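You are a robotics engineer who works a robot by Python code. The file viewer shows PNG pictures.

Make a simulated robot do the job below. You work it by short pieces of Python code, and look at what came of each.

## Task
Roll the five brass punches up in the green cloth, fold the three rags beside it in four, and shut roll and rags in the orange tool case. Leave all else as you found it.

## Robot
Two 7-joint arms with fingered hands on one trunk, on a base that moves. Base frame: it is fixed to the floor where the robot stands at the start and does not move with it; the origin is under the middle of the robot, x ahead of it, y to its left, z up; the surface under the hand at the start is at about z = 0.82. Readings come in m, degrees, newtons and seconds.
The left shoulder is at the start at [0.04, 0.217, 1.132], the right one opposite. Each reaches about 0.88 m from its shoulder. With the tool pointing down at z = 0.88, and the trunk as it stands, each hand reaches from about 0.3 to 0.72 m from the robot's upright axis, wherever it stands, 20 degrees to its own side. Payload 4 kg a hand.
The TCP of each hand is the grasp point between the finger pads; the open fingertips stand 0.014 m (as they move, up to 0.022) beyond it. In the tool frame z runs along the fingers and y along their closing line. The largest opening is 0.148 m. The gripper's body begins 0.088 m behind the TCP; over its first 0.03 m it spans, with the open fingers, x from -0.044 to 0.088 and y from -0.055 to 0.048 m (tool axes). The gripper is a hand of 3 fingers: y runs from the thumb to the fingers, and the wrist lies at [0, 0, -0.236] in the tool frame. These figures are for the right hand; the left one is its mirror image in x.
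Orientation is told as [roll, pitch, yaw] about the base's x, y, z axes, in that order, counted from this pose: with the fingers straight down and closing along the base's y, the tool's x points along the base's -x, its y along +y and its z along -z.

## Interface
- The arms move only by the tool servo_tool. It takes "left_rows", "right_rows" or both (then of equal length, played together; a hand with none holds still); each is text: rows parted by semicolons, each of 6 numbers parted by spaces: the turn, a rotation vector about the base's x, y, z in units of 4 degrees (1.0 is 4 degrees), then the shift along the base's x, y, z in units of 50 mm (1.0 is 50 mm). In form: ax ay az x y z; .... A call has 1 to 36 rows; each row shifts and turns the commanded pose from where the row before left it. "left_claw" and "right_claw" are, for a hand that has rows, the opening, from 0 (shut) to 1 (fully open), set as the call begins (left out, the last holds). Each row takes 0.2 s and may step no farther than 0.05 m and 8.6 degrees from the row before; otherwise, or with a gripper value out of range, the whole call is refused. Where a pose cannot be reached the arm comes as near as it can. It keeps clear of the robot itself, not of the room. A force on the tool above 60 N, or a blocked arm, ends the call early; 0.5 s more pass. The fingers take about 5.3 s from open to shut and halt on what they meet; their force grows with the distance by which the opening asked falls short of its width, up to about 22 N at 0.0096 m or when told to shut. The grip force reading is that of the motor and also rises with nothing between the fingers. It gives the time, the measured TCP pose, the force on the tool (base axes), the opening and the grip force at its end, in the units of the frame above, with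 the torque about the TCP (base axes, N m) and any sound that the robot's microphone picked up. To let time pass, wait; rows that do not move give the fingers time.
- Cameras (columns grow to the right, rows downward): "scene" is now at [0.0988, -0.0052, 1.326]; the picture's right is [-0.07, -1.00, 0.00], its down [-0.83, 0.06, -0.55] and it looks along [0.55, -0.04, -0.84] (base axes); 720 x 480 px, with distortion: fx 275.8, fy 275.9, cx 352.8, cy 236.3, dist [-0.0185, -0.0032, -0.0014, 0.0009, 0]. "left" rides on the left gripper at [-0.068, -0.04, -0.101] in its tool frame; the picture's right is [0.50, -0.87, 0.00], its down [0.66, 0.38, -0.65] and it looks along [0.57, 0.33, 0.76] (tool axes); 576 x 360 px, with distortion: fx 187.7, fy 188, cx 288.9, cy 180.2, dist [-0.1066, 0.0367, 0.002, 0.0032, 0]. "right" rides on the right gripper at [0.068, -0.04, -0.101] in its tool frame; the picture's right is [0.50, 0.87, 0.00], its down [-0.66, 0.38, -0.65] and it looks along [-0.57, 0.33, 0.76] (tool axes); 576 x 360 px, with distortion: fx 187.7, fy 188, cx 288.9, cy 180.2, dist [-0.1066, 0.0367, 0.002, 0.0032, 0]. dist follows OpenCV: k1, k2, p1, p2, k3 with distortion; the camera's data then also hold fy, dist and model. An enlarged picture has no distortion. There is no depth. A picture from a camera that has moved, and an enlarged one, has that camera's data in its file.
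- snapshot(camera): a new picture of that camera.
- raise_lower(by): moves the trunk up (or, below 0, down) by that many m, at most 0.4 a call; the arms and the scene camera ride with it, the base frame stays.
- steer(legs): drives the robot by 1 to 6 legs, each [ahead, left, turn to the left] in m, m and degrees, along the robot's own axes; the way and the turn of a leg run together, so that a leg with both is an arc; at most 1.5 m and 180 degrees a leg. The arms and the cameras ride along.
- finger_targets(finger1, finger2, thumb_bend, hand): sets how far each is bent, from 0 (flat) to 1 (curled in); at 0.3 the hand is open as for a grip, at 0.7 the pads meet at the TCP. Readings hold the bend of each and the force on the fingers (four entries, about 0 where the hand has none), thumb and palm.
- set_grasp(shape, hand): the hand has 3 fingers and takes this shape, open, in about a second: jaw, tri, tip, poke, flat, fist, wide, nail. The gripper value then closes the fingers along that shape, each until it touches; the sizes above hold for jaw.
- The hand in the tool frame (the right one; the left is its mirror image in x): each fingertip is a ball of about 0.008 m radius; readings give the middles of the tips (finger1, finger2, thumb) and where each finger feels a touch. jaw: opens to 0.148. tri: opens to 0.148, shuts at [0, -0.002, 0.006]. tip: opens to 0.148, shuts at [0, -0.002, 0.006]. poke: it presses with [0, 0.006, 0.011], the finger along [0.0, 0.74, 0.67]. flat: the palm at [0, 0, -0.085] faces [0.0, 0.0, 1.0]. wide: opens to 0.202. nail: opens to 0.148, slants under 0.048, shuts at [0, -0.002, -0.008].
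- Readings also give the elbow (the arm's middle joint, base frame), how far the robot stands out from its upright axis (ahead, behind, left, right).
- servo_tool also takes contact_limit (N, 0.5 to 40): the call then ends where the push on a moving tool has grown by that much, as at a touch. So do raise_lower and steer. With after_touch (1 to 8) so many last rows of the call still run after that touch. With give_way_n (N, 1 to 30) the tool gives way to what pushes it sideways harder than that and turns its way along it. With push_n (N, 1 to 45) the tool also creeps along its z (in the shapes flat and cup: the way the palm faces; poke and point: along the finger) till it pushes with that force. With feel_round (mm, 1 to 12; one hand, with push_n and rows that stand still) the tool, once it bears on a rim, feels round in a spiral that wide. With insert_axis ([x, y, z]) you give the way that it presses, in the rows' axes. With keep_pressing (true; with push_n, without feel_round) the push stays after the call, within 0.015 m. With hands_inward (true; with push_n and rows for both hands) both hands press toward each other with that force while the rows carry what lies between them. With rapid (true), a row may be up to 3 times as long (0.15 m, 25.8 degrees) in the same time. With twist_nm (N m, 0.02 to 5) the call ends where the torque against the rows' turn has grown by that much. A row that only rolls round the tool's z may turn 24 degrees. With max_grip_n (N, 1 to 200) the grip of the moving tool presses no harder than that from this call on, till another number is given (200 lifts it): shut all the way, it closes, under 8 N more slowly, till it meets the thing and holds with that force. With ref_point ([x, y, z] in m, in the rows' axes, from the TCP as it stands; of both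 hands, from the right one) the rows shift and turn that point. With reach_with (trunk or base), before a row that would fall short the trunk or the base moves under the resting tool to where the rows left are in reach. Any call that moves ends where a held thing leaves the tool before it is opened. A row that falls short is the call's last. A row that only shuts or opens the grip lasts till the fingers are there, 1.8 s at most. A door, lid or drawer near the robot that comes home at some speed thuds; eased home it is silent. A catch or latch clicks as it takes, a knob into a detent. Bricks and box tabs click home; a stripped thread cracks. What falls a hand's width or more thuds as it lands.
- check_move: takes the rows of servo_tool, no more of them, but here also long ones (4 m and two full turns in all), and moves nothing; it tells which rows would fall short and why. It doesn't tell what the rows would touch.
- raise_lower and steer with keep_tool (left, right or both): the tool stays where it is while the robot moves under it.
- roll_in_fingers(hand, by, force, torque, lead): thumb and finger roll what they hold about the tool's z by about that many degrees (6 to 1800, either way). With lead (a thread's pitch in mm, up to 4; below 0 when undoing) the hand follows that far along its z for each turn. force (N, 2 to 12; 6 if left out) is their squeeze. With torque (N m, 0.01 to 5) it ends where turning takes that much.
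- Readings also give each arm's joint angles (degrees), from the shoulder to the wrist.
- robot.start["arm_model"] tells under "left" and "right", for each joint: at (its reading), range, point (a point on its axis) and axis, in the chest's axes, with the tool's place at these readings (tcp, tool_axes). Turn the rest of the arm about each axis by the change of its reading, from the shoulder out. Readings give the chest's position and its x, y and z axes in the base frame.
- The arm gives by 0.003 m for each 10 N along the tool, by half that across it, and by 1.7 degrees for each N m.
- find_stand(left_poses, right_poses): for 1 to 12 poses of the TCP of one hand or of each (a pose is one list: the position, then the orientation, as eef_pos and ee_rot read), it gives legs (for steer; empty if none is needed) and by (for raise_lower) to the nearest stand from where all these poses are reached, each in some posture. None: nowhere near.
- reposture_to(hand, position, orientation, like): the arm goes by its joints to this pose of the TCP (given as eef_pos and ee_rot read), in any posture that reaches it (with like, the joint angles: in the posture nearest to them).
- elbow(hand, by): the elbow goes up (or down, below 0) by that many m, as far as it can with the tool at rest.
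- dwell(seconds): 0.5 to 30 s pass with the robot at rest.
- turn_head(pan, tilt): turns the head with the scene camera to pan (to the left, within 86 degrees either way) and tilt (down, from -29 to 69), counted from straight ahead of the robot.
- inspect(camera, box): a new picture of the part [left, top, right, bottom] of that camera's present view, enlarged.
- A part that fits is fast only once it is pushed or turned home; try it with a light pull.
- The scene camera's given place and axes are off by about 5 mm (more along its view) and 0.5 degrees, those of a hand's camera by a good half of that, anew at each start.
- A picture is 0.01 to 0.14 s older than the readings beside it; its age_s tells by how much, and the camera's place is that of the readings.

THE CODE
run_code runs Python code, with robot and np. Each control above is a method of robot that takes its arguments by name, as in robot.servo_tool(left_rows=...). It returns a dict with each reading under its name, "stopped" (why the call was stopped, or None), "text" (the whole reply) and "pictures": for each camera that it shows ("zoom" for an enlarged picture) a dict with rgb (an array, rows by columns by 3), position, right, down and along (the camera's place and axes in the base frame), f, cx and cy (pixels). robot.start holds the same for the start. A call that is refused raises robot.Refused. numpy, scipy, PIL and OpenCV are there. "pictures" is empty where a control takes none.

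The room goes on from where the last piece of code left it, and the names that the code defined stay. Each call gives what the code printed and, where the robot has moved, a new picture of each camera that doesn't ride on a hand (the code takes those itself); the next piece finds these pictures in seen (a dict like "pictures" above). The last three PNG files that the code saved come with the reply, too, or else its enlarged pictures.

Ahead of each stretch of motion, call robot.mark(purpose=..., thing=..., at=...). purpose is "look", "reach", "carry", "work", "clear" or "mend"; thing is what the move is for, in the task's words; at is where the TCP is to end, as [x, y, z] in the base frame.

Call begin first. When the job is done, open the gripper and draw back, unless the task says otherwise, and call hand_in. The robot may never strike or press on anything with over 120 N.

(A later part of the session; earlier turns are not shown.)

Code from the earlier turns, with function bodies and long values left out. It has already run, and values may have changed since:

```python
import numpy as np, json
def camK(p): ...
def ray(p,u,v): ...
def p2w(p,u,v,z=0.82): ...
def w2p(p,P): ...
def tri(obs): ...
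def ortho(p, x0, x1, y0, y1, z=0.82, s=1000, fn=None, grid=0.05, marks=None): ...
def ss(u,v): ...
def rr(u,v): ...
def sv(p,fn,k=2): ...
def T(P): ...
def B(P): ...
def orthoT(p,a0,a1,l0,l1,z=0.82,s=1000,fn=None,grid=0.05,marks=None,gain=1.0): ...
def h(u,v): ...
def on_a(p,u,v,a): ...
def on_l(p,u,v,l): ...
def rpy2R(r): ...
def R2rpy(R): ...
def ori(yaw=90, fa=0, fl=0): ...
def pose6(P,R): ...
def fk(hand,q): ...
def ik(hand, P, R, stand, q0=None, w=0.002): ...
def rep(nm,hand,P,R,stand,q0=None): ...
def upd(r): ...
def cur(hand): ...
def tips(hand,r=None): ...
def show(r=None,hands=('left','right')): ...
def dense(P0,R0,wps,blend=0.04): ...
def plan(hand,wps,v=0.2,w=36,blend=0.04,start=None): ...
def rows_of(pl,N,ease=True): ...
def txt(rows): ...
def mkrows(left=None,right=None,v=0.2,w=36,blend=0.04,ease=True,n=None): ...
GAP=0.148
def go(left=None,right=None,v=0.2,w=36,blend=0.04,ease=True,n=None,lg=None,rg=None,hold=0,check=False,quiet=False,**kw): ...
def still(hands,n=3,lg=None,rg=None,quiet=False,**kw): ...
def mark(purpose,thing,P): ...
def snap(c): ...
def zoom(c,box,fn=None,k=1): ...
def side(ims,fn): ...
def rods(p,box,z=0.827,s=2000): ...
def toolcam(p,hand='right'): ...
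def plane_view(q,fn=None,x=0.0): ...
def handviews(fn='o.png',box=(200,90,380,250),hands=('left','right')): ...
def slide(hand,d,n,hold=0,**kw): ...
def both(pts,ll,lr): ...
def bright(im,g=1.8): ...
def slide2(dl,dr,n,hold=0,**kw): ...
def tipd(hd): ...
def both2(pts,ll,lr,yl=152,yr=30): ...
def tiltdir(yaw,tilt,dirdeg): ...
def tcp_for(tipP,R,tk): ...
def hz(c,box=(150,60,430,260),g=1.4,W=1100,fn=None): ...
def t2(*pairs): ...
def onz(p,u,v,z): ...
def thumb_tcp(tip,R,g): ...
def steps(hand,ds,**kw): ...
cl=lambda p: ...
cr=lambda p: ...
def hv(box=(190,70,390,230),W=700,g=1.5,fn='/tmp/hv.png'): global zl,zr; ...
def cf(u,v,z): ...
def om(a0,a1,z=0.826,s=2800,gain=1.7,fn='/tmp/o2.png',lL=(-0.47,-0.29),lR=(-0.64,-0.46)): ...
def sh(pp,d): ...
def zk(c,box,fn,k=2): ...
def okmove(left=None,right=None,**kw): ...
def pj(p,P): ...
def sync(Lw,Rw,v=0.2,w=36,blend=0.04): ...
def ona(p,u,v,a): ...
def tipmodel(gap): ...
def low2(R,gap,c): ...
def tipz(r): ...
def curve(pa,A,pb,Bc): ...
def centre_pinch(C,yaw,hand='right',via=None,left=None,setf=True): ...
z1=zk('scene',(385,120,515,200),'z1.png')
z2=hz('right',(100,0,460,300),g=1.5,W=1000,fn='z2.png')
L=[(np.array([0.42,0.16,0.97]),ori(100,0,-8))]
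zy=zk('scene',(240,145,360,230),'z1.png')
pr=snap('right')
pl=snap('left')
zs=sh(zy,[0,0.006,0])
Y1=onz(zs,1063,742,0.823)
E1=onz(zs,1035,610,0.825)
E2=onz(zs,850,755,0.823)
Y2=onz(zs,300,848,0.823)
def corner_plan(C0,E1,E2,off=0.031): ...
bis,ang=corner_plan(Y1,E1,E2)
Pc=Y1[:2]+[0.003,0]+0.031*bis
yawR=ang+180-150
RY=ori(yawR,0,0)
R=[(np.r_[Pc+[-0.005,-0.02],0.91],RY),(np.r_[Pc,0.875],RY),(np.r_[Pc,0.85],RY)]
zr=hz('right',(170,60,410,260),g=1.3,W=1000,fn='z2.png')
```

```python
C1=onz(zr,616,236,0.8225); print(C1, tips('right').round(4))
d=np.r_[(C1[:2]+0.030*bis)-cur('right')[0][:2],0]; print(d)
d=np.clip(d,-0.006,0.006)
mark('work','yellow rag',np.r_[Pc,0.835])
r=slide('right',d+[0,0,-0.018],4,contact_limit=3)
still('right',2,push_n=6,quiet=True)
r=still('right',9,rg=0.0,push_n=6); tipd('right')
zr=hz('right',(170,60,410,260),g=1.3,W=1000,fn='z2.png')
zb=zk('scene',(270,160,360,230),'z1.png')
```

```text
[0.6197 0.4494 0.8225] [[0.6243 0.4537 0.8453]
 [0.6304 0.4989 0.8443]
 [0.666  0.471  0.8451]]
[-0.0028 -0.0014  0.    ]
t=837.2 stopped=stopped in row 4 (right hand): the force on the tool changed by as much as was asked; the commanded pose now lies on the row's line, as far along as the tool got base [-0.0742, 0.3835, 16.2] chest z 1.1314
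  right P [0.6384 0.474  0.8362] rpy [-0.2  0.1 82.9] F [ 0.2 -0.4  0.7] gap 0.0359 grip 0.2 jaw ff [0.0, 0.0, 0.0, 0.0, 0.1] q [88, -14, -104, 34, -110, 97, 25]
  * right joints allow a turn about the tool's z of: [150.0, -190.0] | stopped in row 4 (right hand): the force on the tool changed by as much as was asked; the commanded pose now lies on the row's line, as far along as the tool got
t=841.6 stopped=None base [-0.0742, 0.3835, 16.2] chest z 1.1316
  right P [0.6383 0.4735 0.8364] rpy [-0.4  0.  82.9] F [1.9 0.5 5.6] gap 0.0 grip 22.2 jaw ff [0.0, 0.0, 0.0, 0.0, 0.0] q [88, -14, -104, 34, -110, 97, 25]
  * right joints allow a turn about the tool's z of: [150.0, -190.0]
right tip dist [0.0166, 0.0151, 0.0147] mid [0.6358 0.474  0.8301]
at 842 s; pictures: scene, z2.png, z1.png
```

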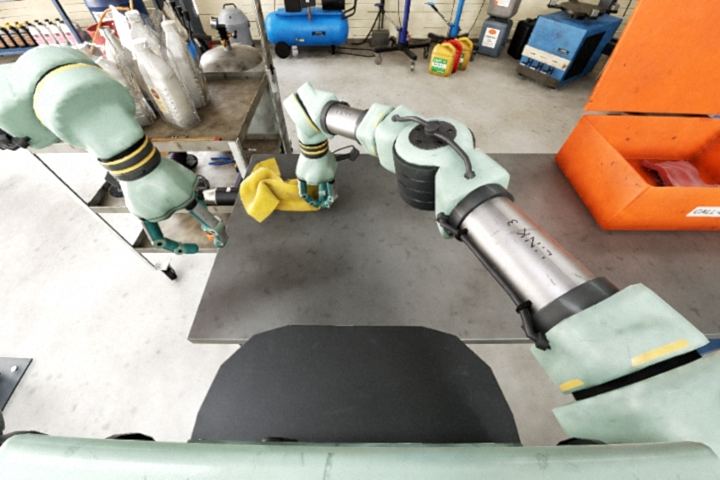

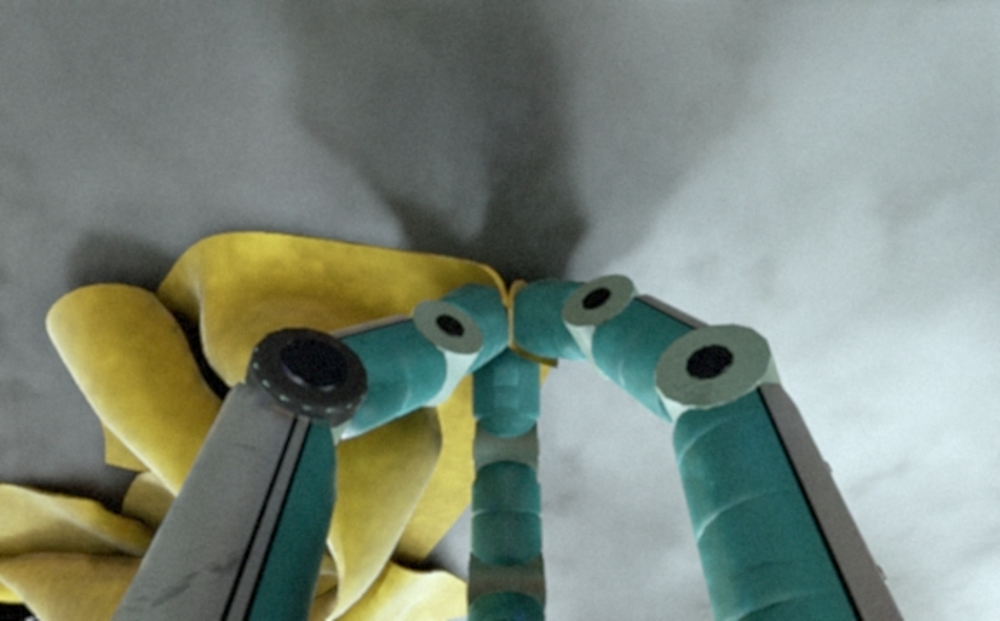

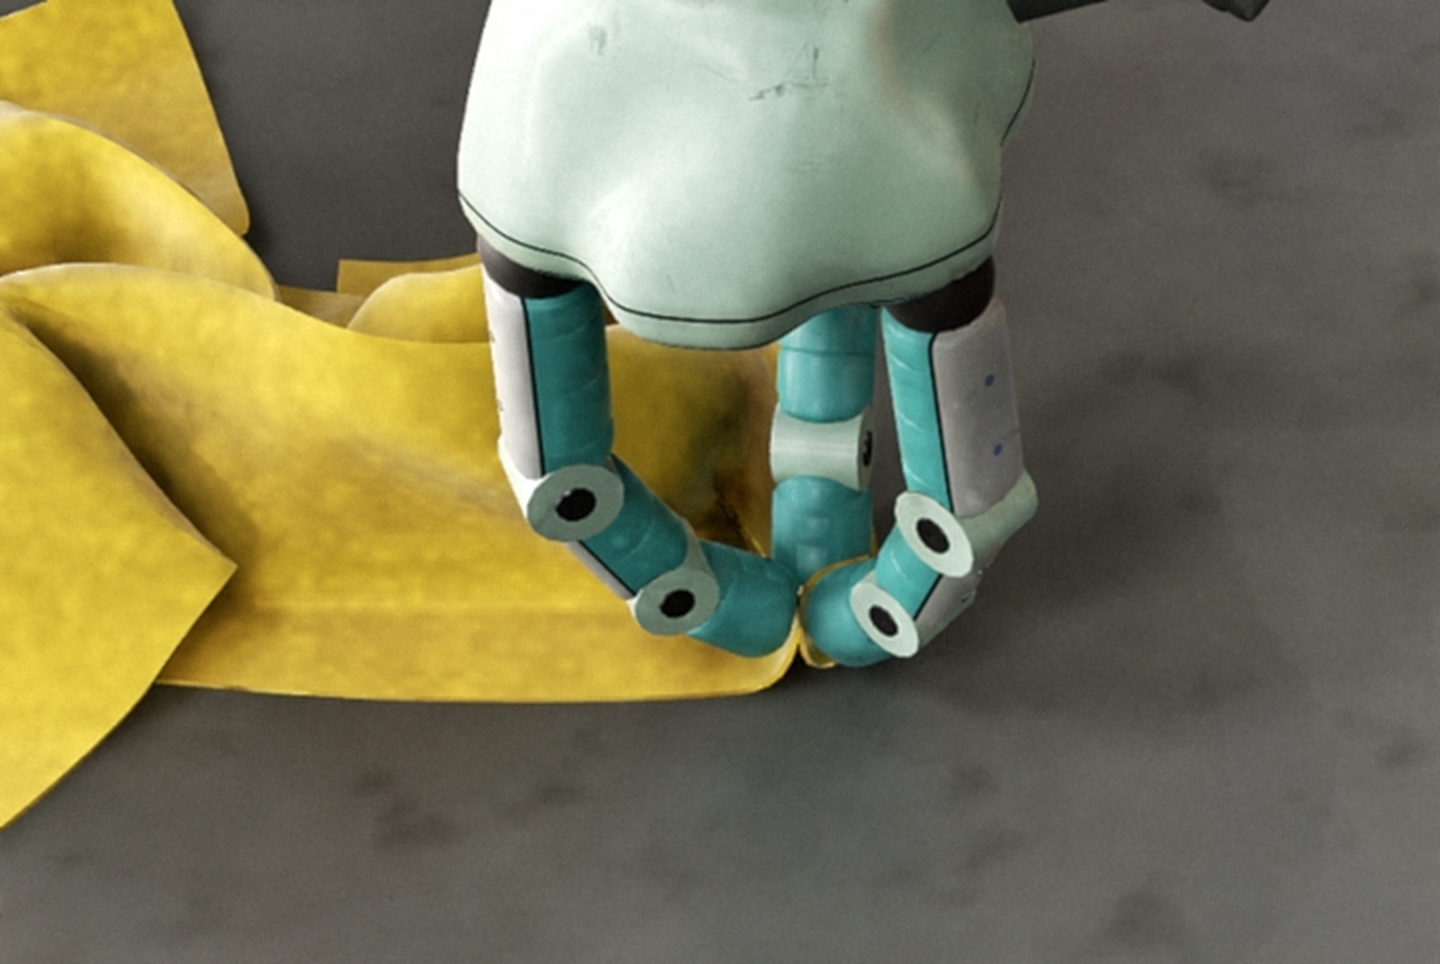

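```python
R=[(np.array([0.636,0.47,0.862]),RY),(np.array([0.57,0.36,0.885]),ori(85,0,0)),(np.array([0.49,0.255,0.885]),ori(88,0,0))]
mark('work','yellow rag',(0.49,0.255,0.885))
if okmove(None,R,v=0.13):
    go(right=R,v=0.13,blend=0.03); tipd('right')
zb=zk('scene',(260,150,450,290),'z1.png')
zl=hz('left',(200,20,576,300),g=1.3,W=1200,fn='z3.png')
```

```text
t=845.6 stopped=None base [-0.0742, 0.3835, 16.2] chest z 1.1315
  right P [0.4897 0.2558 0.8821] rpy [ 0.4  0.  88.3] F [ 0.7 -0.5 -0.2] gap 0.0 grip 21.8 jaw ff [0.1, 0.0, 0.0, 0.0, 0.1] q [98, 33, -103, 112, -115, 95, 50]
  * right joints allow a turn about the tool's z of: [150.0, -220.0]
  wall 15s rows 13
right tip dist [0.0166, 0.0151, 0.0147] mid [0.4871 0.256  0.8758]
at 846 s; pictures: scene, z1.png, z3.png
```

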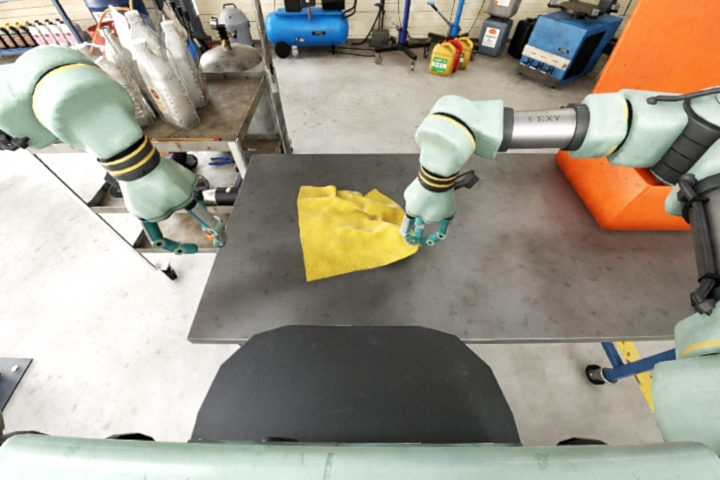

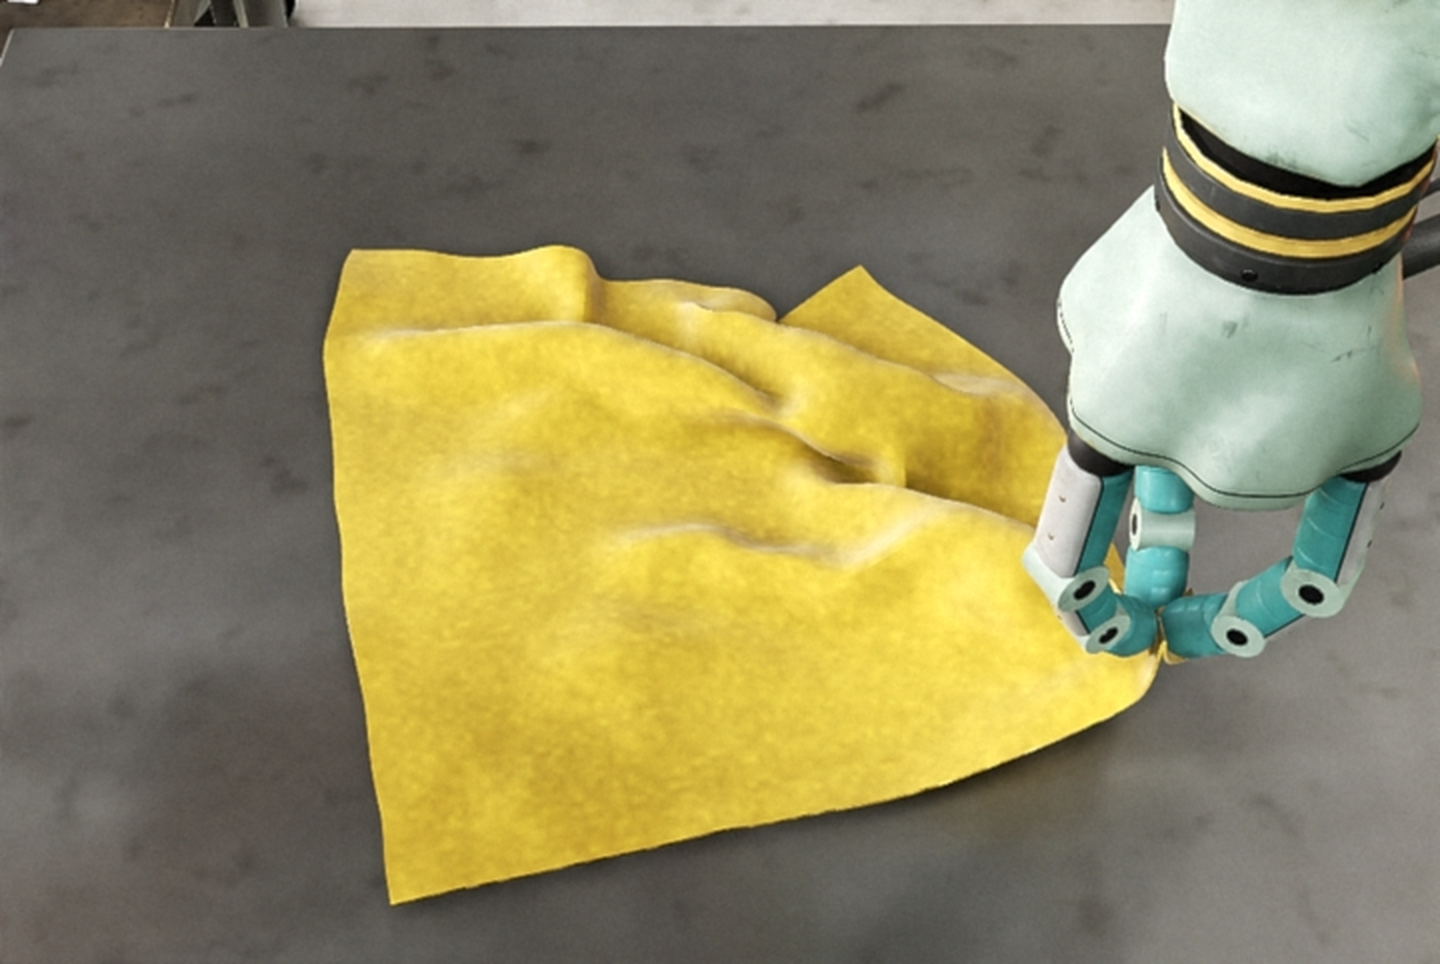

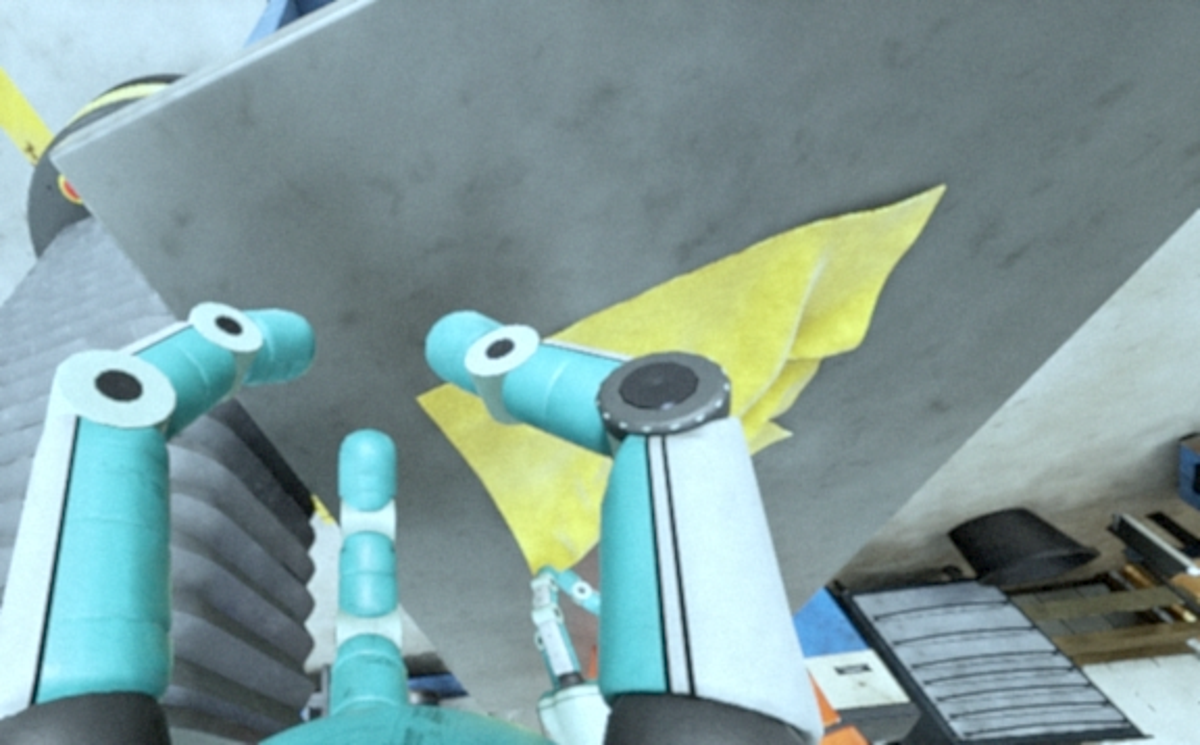

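```python
zs=sh(zb,[0,0.006,0])
F0=onz(zs,391,904,0.823); E1=onz(zs,368,740,0.823); E2=onz(zs,560,867,0.823); print(F0,E1,E2,onz(zl,417,398,0.823),'far',onz(zs,352,250,0.823),onz(zs,862,266,0.823))
bis,ang=corner_plan(F0,E1,E2); Pc=F0[:2]+[0.005,0.001]+0.030*bis; yawL=ang+180-30; print(bis,ang,Pc,yawL)
RF=ori(yawL,0,0)
L=[(np.r_[Pc+[-0.003,0.03],0.905],RF),(np.r_[Pc,0.875],RF),(np.r_[Pc,0.848],RF)]
mark('reach','yellow rag',np.r_[Pc,0.835])
if okmove(L,None,v=0.18):
    go(left=L,v=0.18,blend=0.025)
zl=hz('left',(170,60,410,260),g=1.3,W=1000,fn='z3.png')
```

```text
[0.4178 0.4885 0.823 ] [0.477  0.5016 0.823 ] [0.4303 0.438  0.823 ] [0.4235 0.493  0.823 ] far [0.7087 0.5322 0.823 ] [0.6987 0.3308 0.823 ]
[ 0.8498 -0.5271] -31.809876812031867 [0.4483 0.4737] 118.19012318796814
t=848.5 stopped=None base [-0.0742, 0.3835, 16.2] chest z 1.1319
  left P [0.4486 0.474  0.8484] rpy [ -0.1  -0.1 118.1] F [1.  0.1 0. ] gap 0.0349 grip 0.0 jaw ff [0.0, 0.0, 0.0, 0.1, 0.1] q [96, 27, -107, 118, -118, 89, 93]
  * left joints allow a turn about the tool's z of: [270.0, -110.0]
  wall 11s rows 8
at 849 s; pictures: scene, z3.png
```

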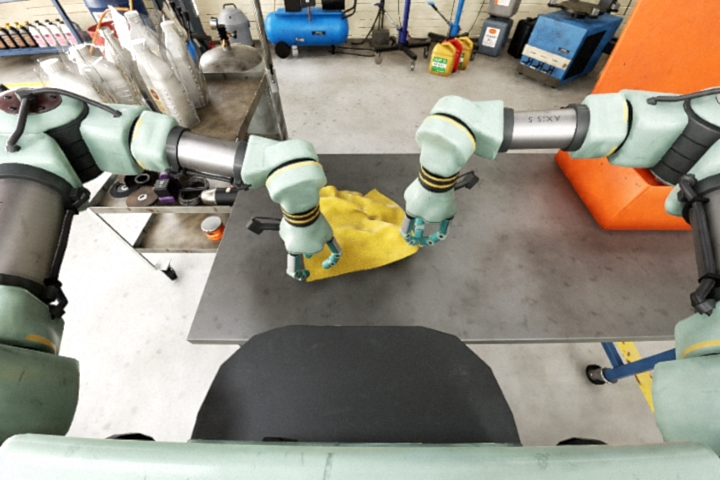

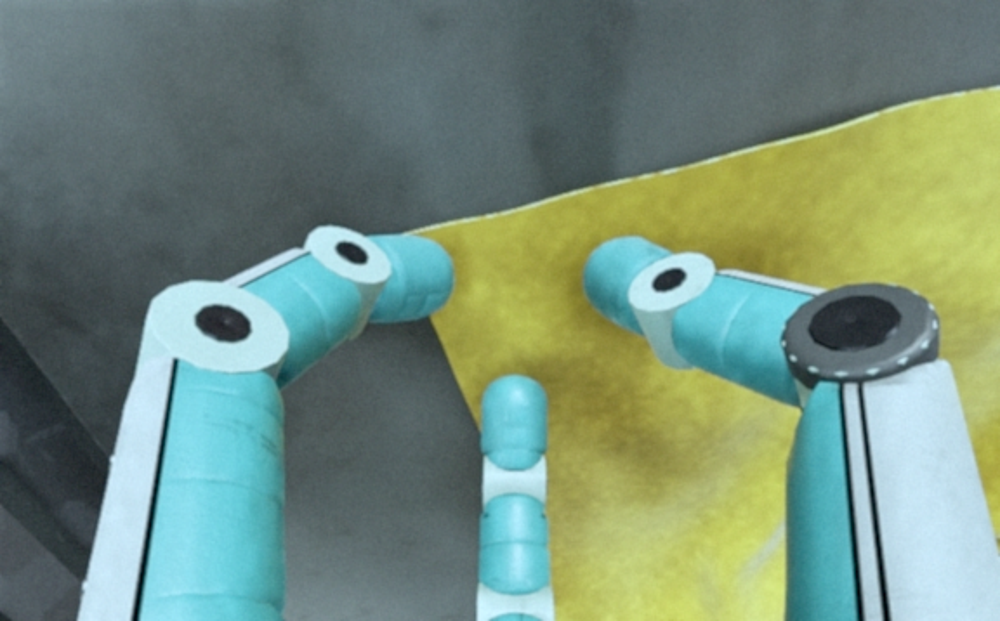

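```python
F1=onz(zl,394,235,0.8225); print(F1)
d=np.clip(np.r_[(F1[:2]+0.031*bis)-cur('left')[0][:2],0],-0.006,0.006); print(d)
mark('work','yellow rag',np.r_[Pc,0.835])
r=slide('left',d+[0,0,-0.016],4,contact_limit=3)
still('left',2,push_n=6,quiet=True)
r=still('left',9,lg=0.0,push_n=6); tipd('left')
t=tips('left'); dmin=min(np.linalg.norm(t[i]-t[j]) for i,j in ((0,1),(0,2),(1,2))); dmax=max(np.linalg.norm(t[i]-t[j]) for i,j in ((0,1),(0,2),(1,2)))
print('spacing',np.linalg.norm(cur('left')[0]-cur('right')[0]))
if dmax>0.0135:
    lc=0.35; hs=0.1125
    RLh=ori(103,0,0); RRh=ori(77,0,0)
    PL0=cur('left')[0]; PR0=cur('right')[0]
    L=[(np.r_[PL0[:2],0.89],RF),(np.array([0.46,lc+hs+0.004,1.02]),ori(108,0,0)),(np.array([0.42,lc+hs,1.165]),RLh)]
    R=[(np.r_[PR0[:2]+[0,-0.002],0.915],ori(87,0,0)),(np.array([0.475,lc-hs+0.005,1.02]),ori(82,0,0)),(np.array([0.42,lc-hs,1.165]),RRh)]
    print(sync(L,R,v=0.15))
    mark('work','yellow rag',(0.42,lc,1.165))
    if okmove(L,R,v=0.15):
        go(left=L,right=R,v=0.15,hold=2); tipd('left'); tipd('right')
zb=zk('scene',(220,60,540,310),'z1.png')
hv((130,0,450,260),W=700,fn='hv.png')
```

```text
[0.4229 0.492  0.8225]
[0.0006 0.0017 0.    ]
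t=850.0 stopped=stopped in row 4 (left hand): the force on the tool changed by as much as was asked; the commanded pose now lies on the row's line, as far along as the tool got base [-0.0742, 0.3835, 16.2] chest z 1.1319
  left P [0.4488 0.4746 0.8362] rpy [ -0.1   0.  118.1] F [1.3 0.  2.4] gap 0.0354 grip 0.1 jaw ff [0.0, 0.0, 0.0, 0.0, 0.1] q [95, 27, -108, 118, -120, 88, 93]
  * left joints allow a turn about the tool's z of: [270.0, -110.0] | stopped in row 4 (left hand): the force on the tool changed by as much as was asked; the commanded pose now lies on the row's line, as far along as the tool got
t=854.8 stopped=None base [-0.0742, 0.3835, 16.2] chest z 1.1319
  left P [0.4493 0.4747 0.8356] rpy [ -0.2  -0.1 118.1] F [0.6 0.7 5.1] gap 0.0 grip 21.8 jaw ff [0.0, 0.1, 0.0, 0.1, 0.1] q [95, 27, -108, 118, -120, 88, 93]
  * left joints allow a turn about the tool's z of: [270.0, -110.0]
left tip dist [0.0104, 0.0093, 0.0105] mid [0.4486 0.4736 0.8309]
spacing 0.22840794644670315
at 855 s; pictures: scene, z1.png, hv.png
```

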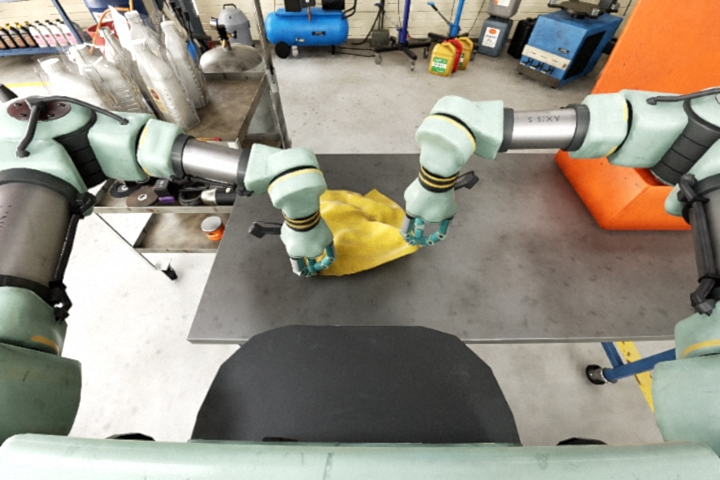

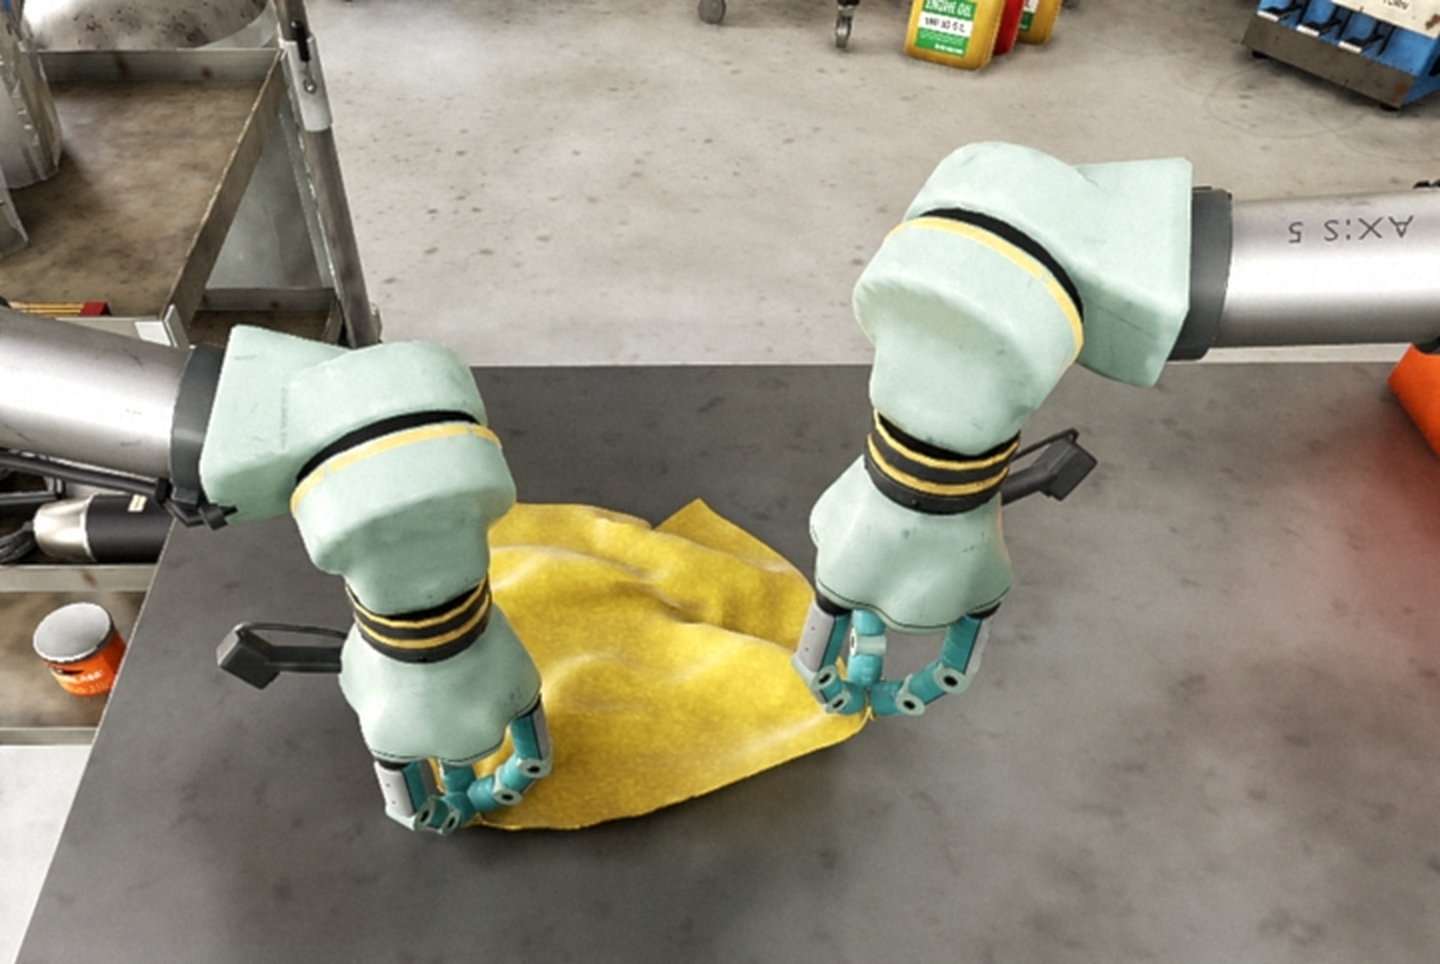

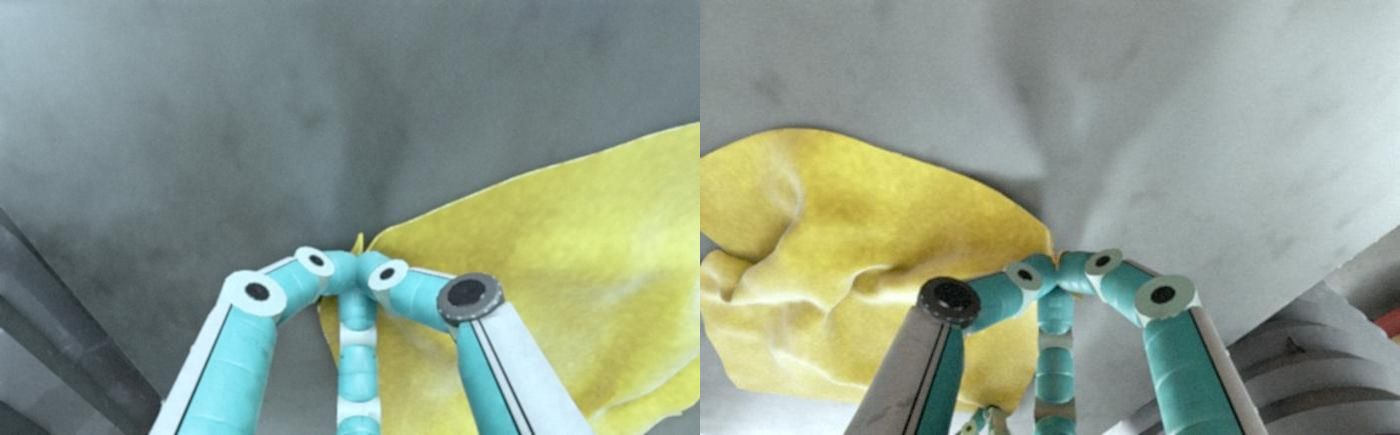

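```python
a=hz('left',(240,150,350,250),g=1.2,W=900,fn='z2.png')
c=zk('scene',(285,250,345,290),'z1.png')
```

```text
at 855 s; pictures: z2.png, z1.png
```

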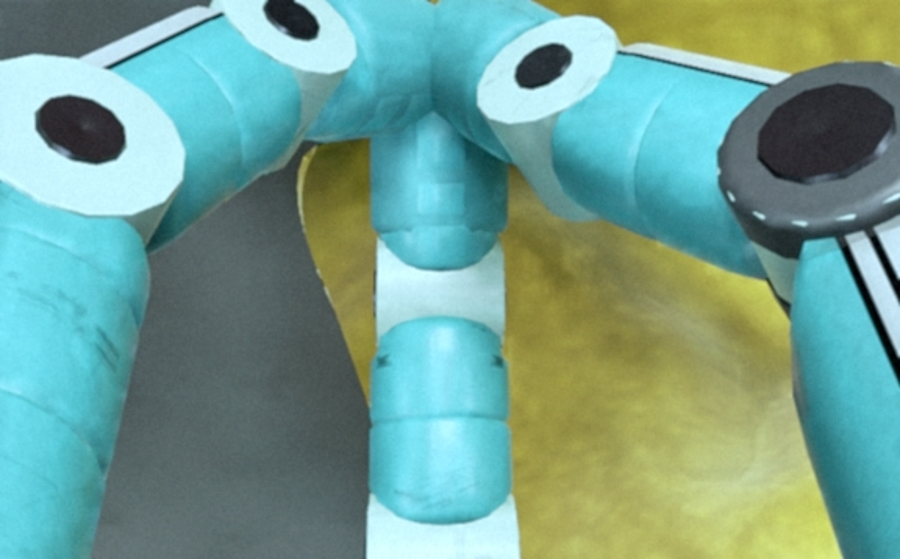

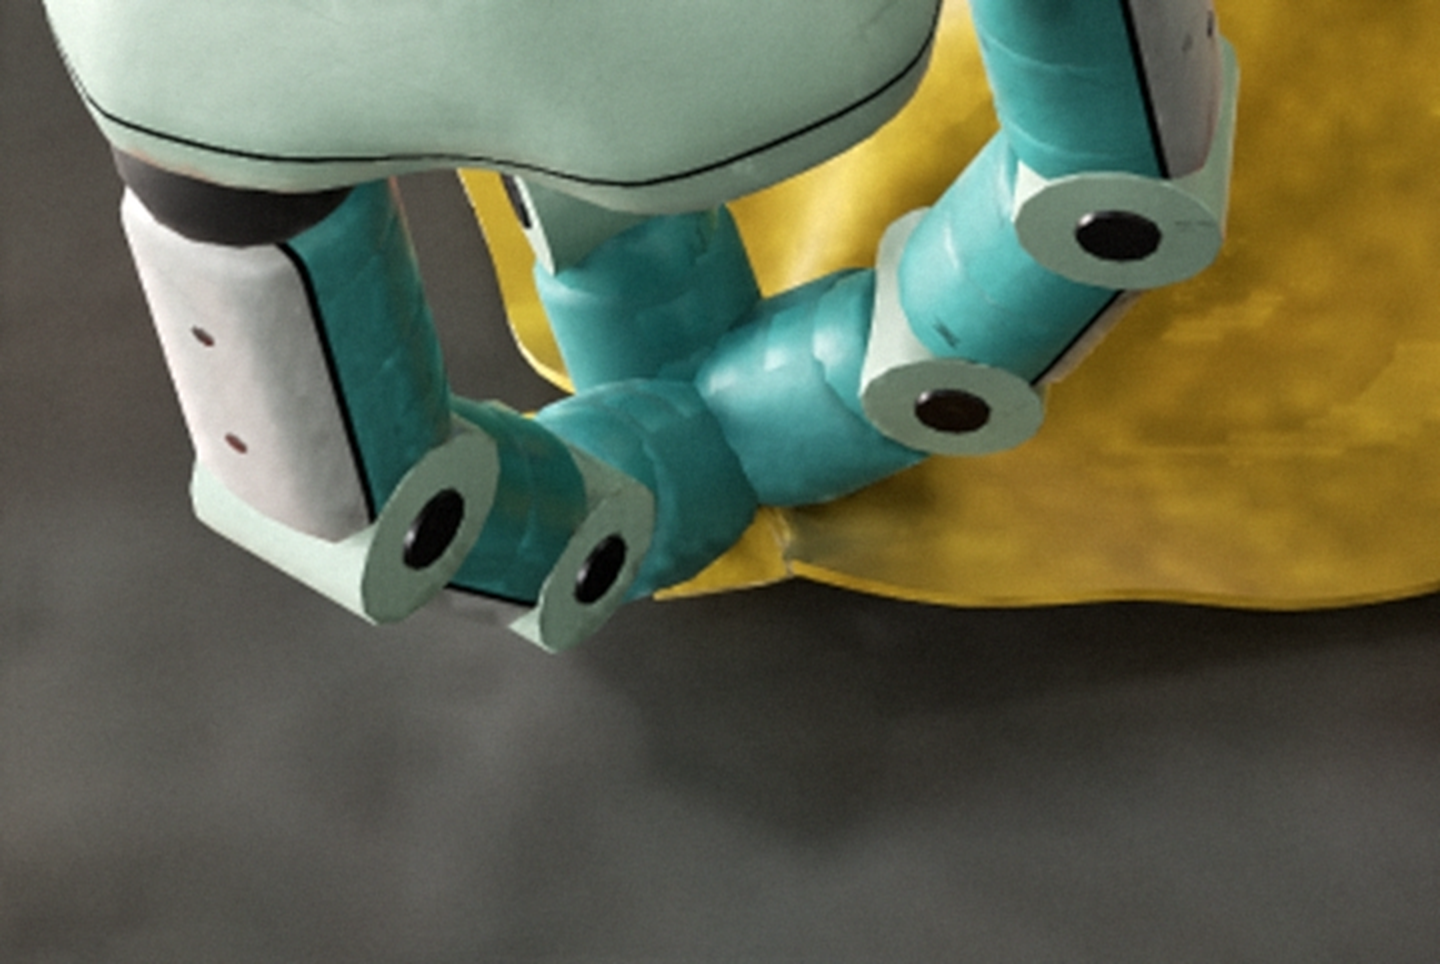

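```python
mark('mend','yellow rag',np.r_[Pc,0.835])
PL0=cur('left')[0]; PR0=cur('right')[0]
dirRL=(PL0-PR0)*[1,1,0]; dirRL/=np.linalg.norm(dirRL)
slide2(np.r_[0.005*bis,0.012],0.028*dirRL+[0,0,-0.008],3,hold=4,left_claw=0.038/GAP)
zl=hz('left',(170,60,410,260),g=1.3,W=1000,fn='z3.png')
c=zk('scene',(280,235,370,295),'z1.png')
```

```text
t=856.2 stopped=None base [-0.0742, 0.3835, 16.2] chest z 1.1319
  left P [0.4532 0.4727 0.8462] rpy [ -0.1   0.  118.1] F [ 0.8 -0.   0.1] gap 0.0374 grip 0.2 jaw ff [0.1, 0.0, 0.0, 0.0, 0.0] q [96, 26, -107, 117, -118, 89, 92]
  right P [0.485  0.2826 0.874 ] rpy [ 0.4  0.  88.3] F [ 0.7 -0.9 -0.3] gap 0.0 grip 22.4 jaw ff [0.0, 0.1, 0.0, 0.0, 0.0] q [96, 29, -103, 111, -116, 95, 54]
  * left joints allow a turn about the tool's z of: [270.0, -110.0] | right joints allow a turn about the tool's z of: [150.0, -230.0]
at 856 s; pictures: scene, z3.png, z1.png
```

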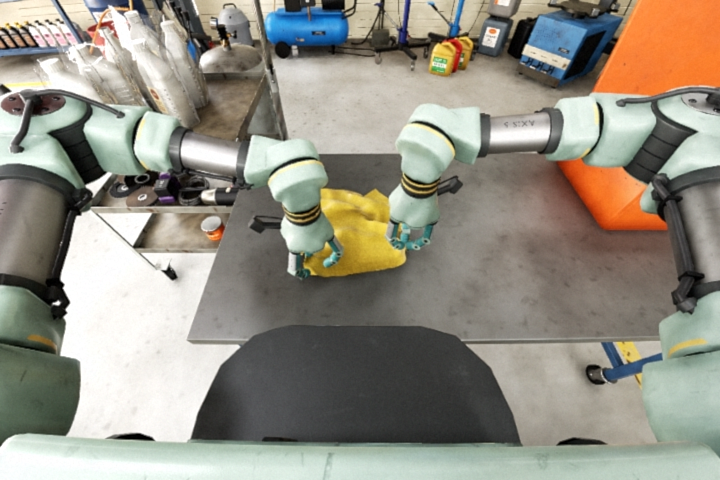

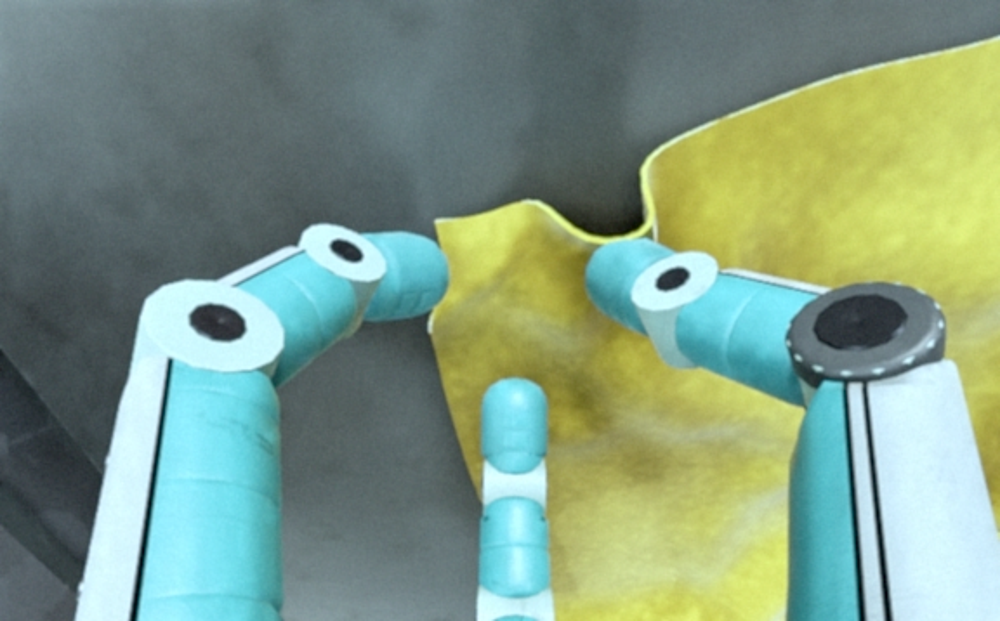

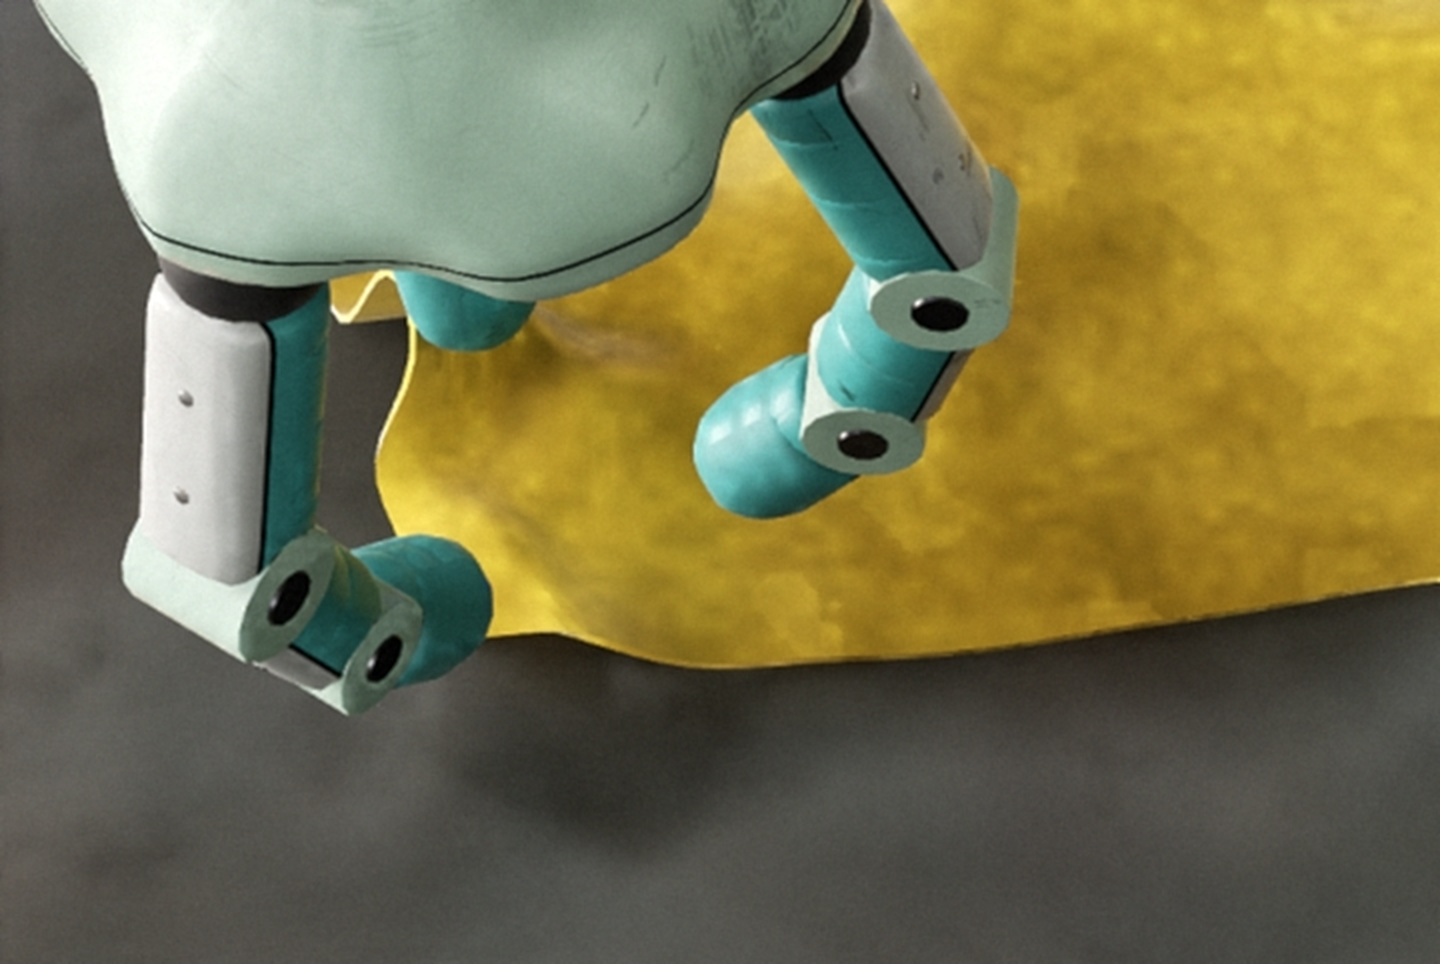

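```python
print([onz(zl,436,219,z) for z in (0.8225,0.832)], tips('left').round(4))
r=slide('left',(0.001,0.001,-0.014),3,contact_limit=3)
still('left',2,push_n=7,quiet=True)
r=still('left',9,lg=0.0,push_n=7); tipd('left')
zl=hz('left',(170,60,410,260),g=1.3,W=1000,fn='z3.png')
c=zk('scene',(280,235,370,295),'z1.png')
```

```text
[array([0.4388, 0.4955, 0.8225]), array([0.4401, 0.4998, 0.832 ])] [[0.4299 0.487  0.8402]
 [0.4528 0.4464 0.8407]
 [0.4771 0.4854 0.8398]]
t=857.6 stopped=stopped in row 3 (left hand): the force on the tool changed by as much as was asked; the commanded pose now lies on the row's line, as far along as the tool got base [-0.0742, 0.3835, 16.2] chest z 1.1319
  left P [0.454  0.4729 0.8363] rpy [ -0.1  -0.1 118.1] F [1.  1.2 2.9] gap 0.0374 grip 0.0 jaw ff [0.1, 0.0, 0.0, 0.0, 0.1] q [95, 26, -108, 116, -120, 88, 92]
  * left joints allow a turn about the tool's z of: [270.0, -110.0] | stopped in row 3 (left hand): the force on the tool changed by as much as was asked; the commanded pose now lies on the row's line, as far along as the tool got
t=862.3 stopped=None base [-0.0742, 0.3835, 16.2] chest z 1.1319
  left P [0.4542 0.473  0.8355] rpy [ -0.2   0.  118.2] F [1.  2.2 8.4] gap 0.0027 grip 21.6 jaw ff [0.0, 0.1, 0.0, 0.0, 0.1] q [95, 26, -108, 116, -120, 88, 92]
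  * left joints allow a turn about the tool's z of: [270.0, -110.0]
left tip dist [0.016, 0.0157, 0.0142] mid [0.4516 0.4729 0.8302]
at 862 s; pictures: scene, z3.png, z1.png
```

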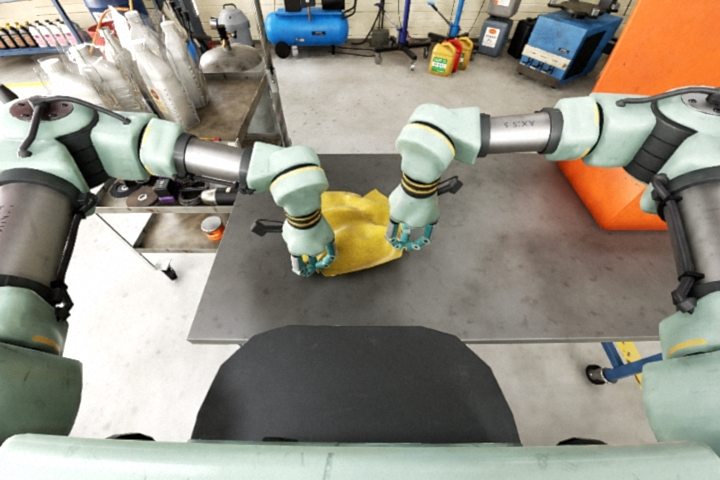

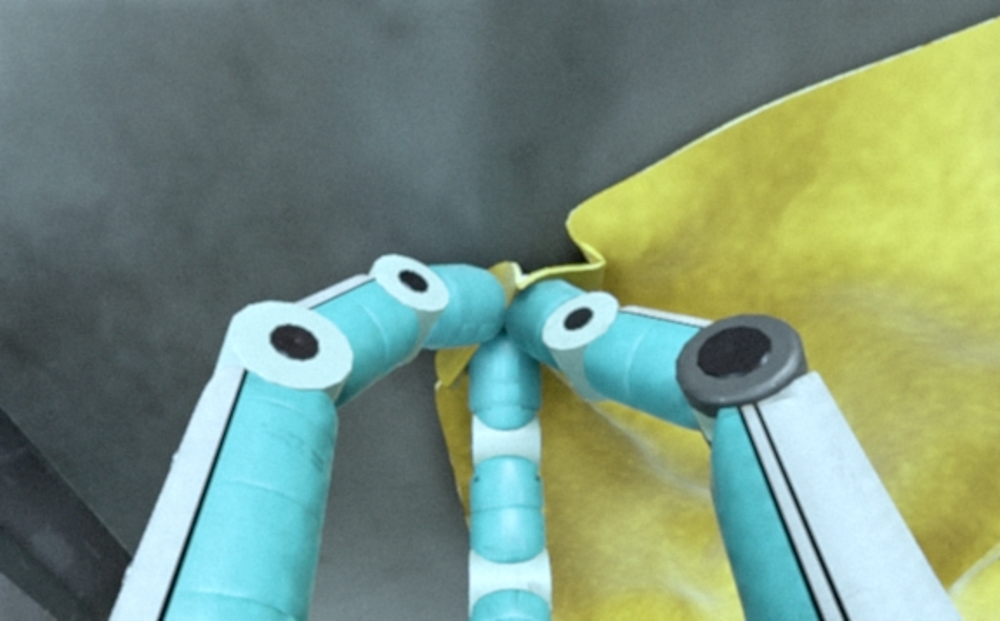

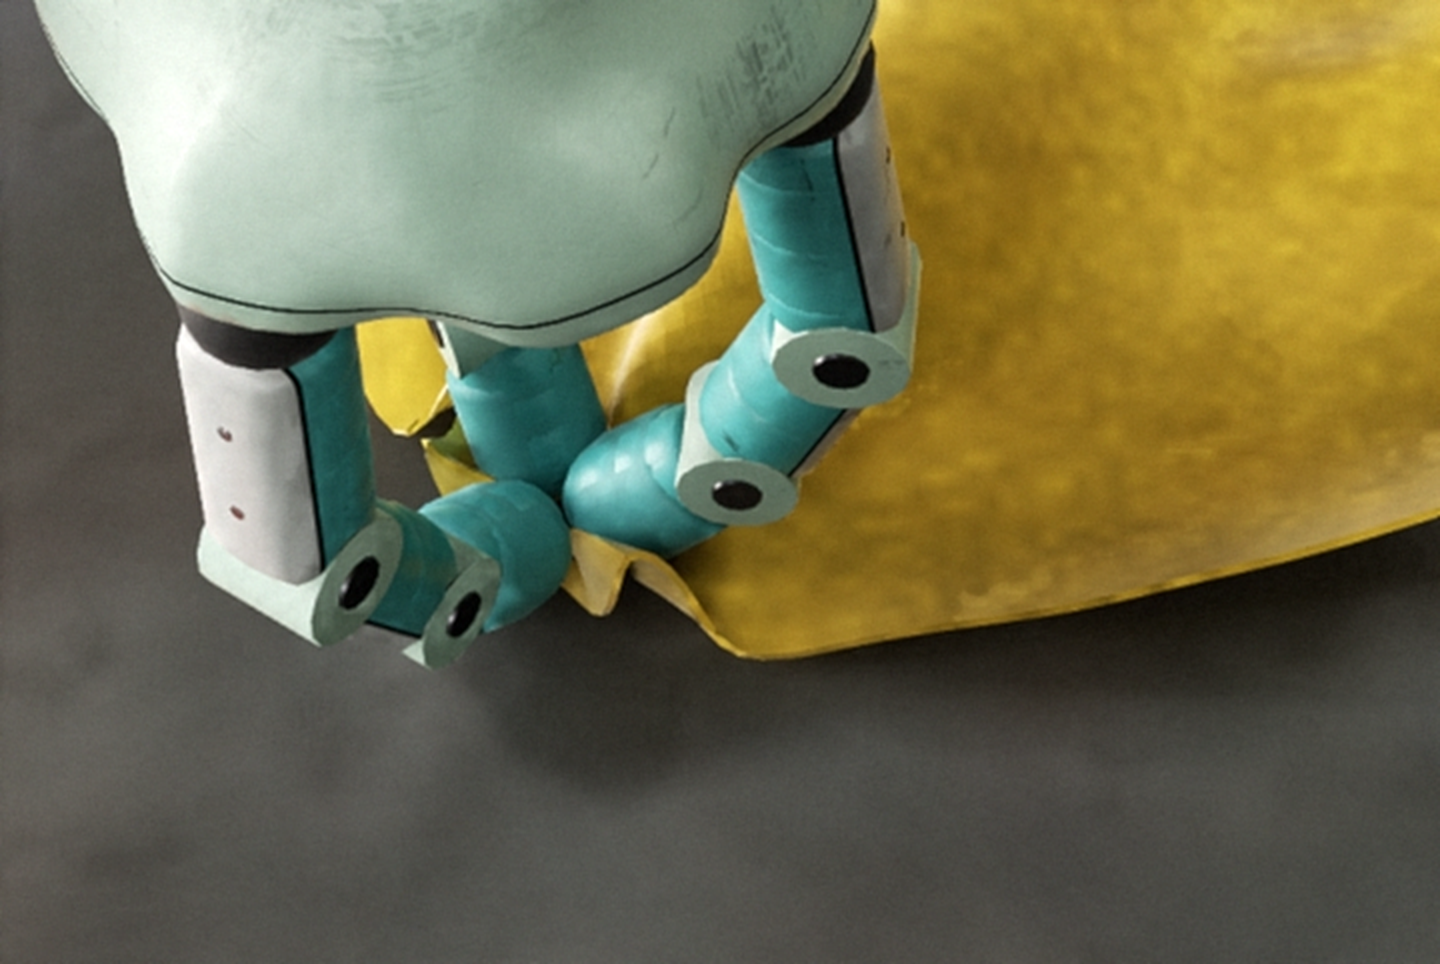

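```python
lc=0.36; hs=0.1045
RLh=ori(103,0,0); RRh=ori(77,0,0)
PL0=cur('left')[0]; PR0=cur('right')[0]
L=[(np.r_[PL0[:2],0.88],RF),(np.array([0.465,lc+hs+0.004,1.02]),ori(108,0,0)),(np.array([0.42,lc+hs,1.165]),RLh)]
R=[(np.r_[PR0[:2]+[0,-0.006],0.905],ori(87,0,0)),(np.array([0.475,lc-hs+0.006,1.02]),ori(82,0,0)),(np.array([0.42,lc-hs,1.165]),RRh)]
print(sync(L,R,v=0.14))
mark('work','yellow rag',(0.42,lc,1.165))
if okmove(L,R,v=0.14):
    go(left=L,right=R,v=0.14,hold=2); tipd('left'); tipd('right')
zb=zk('scene',(220,60,540,310),'z1.png')
hv((130,0,450,260),W=700,fn='hv.png')
```

```text
[0.198 0.201 0.203 0.205 0.206 0.207 0.208 0.208 0.208 0.209 0.209 0.209 0.209 0.209]
t=865.9 stopped=None base [-0.0742, 0.3835, 16.2] chest z 1.1319
  left P [0.4196 0.4647 1.1621] rpy [  0.3   0.1 103.1] F [ 0.1 -1.   0.1] gap 0.0026 grip 22.1 jaw ff [0.0, 0.0, 0.0, 0.1, 0.0] q [130, 25, -93, 103, -90, 117, 53]
  right P [0.4199 0.2557 1.1655] rpy [-0.1 -0.2 77.2] F [ 0.5  0.8 -1. ] gap 0.0 grip 21.9 jaw ff [0.0, 0.1, 0.0, 0.0, 0.0] q [130, 33, -91, 106, -95, 124, 46]
  * left joints allow a turn about the tool's z of: [220.0, -120.0] | right joints allow a turn about the tool's z of: [140.0, -210.0]
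  wall 17s rows 16
left tip dist [0.0144, 0.0157, 0.0133] mid [0.417  0.4657 1.1569]
right tip dist [0.0166, 0.0151, 0.0147] mid [0.4174 0.2565 1.1592]
at 867 s; pictures: scene, z1.png, hv.png
```

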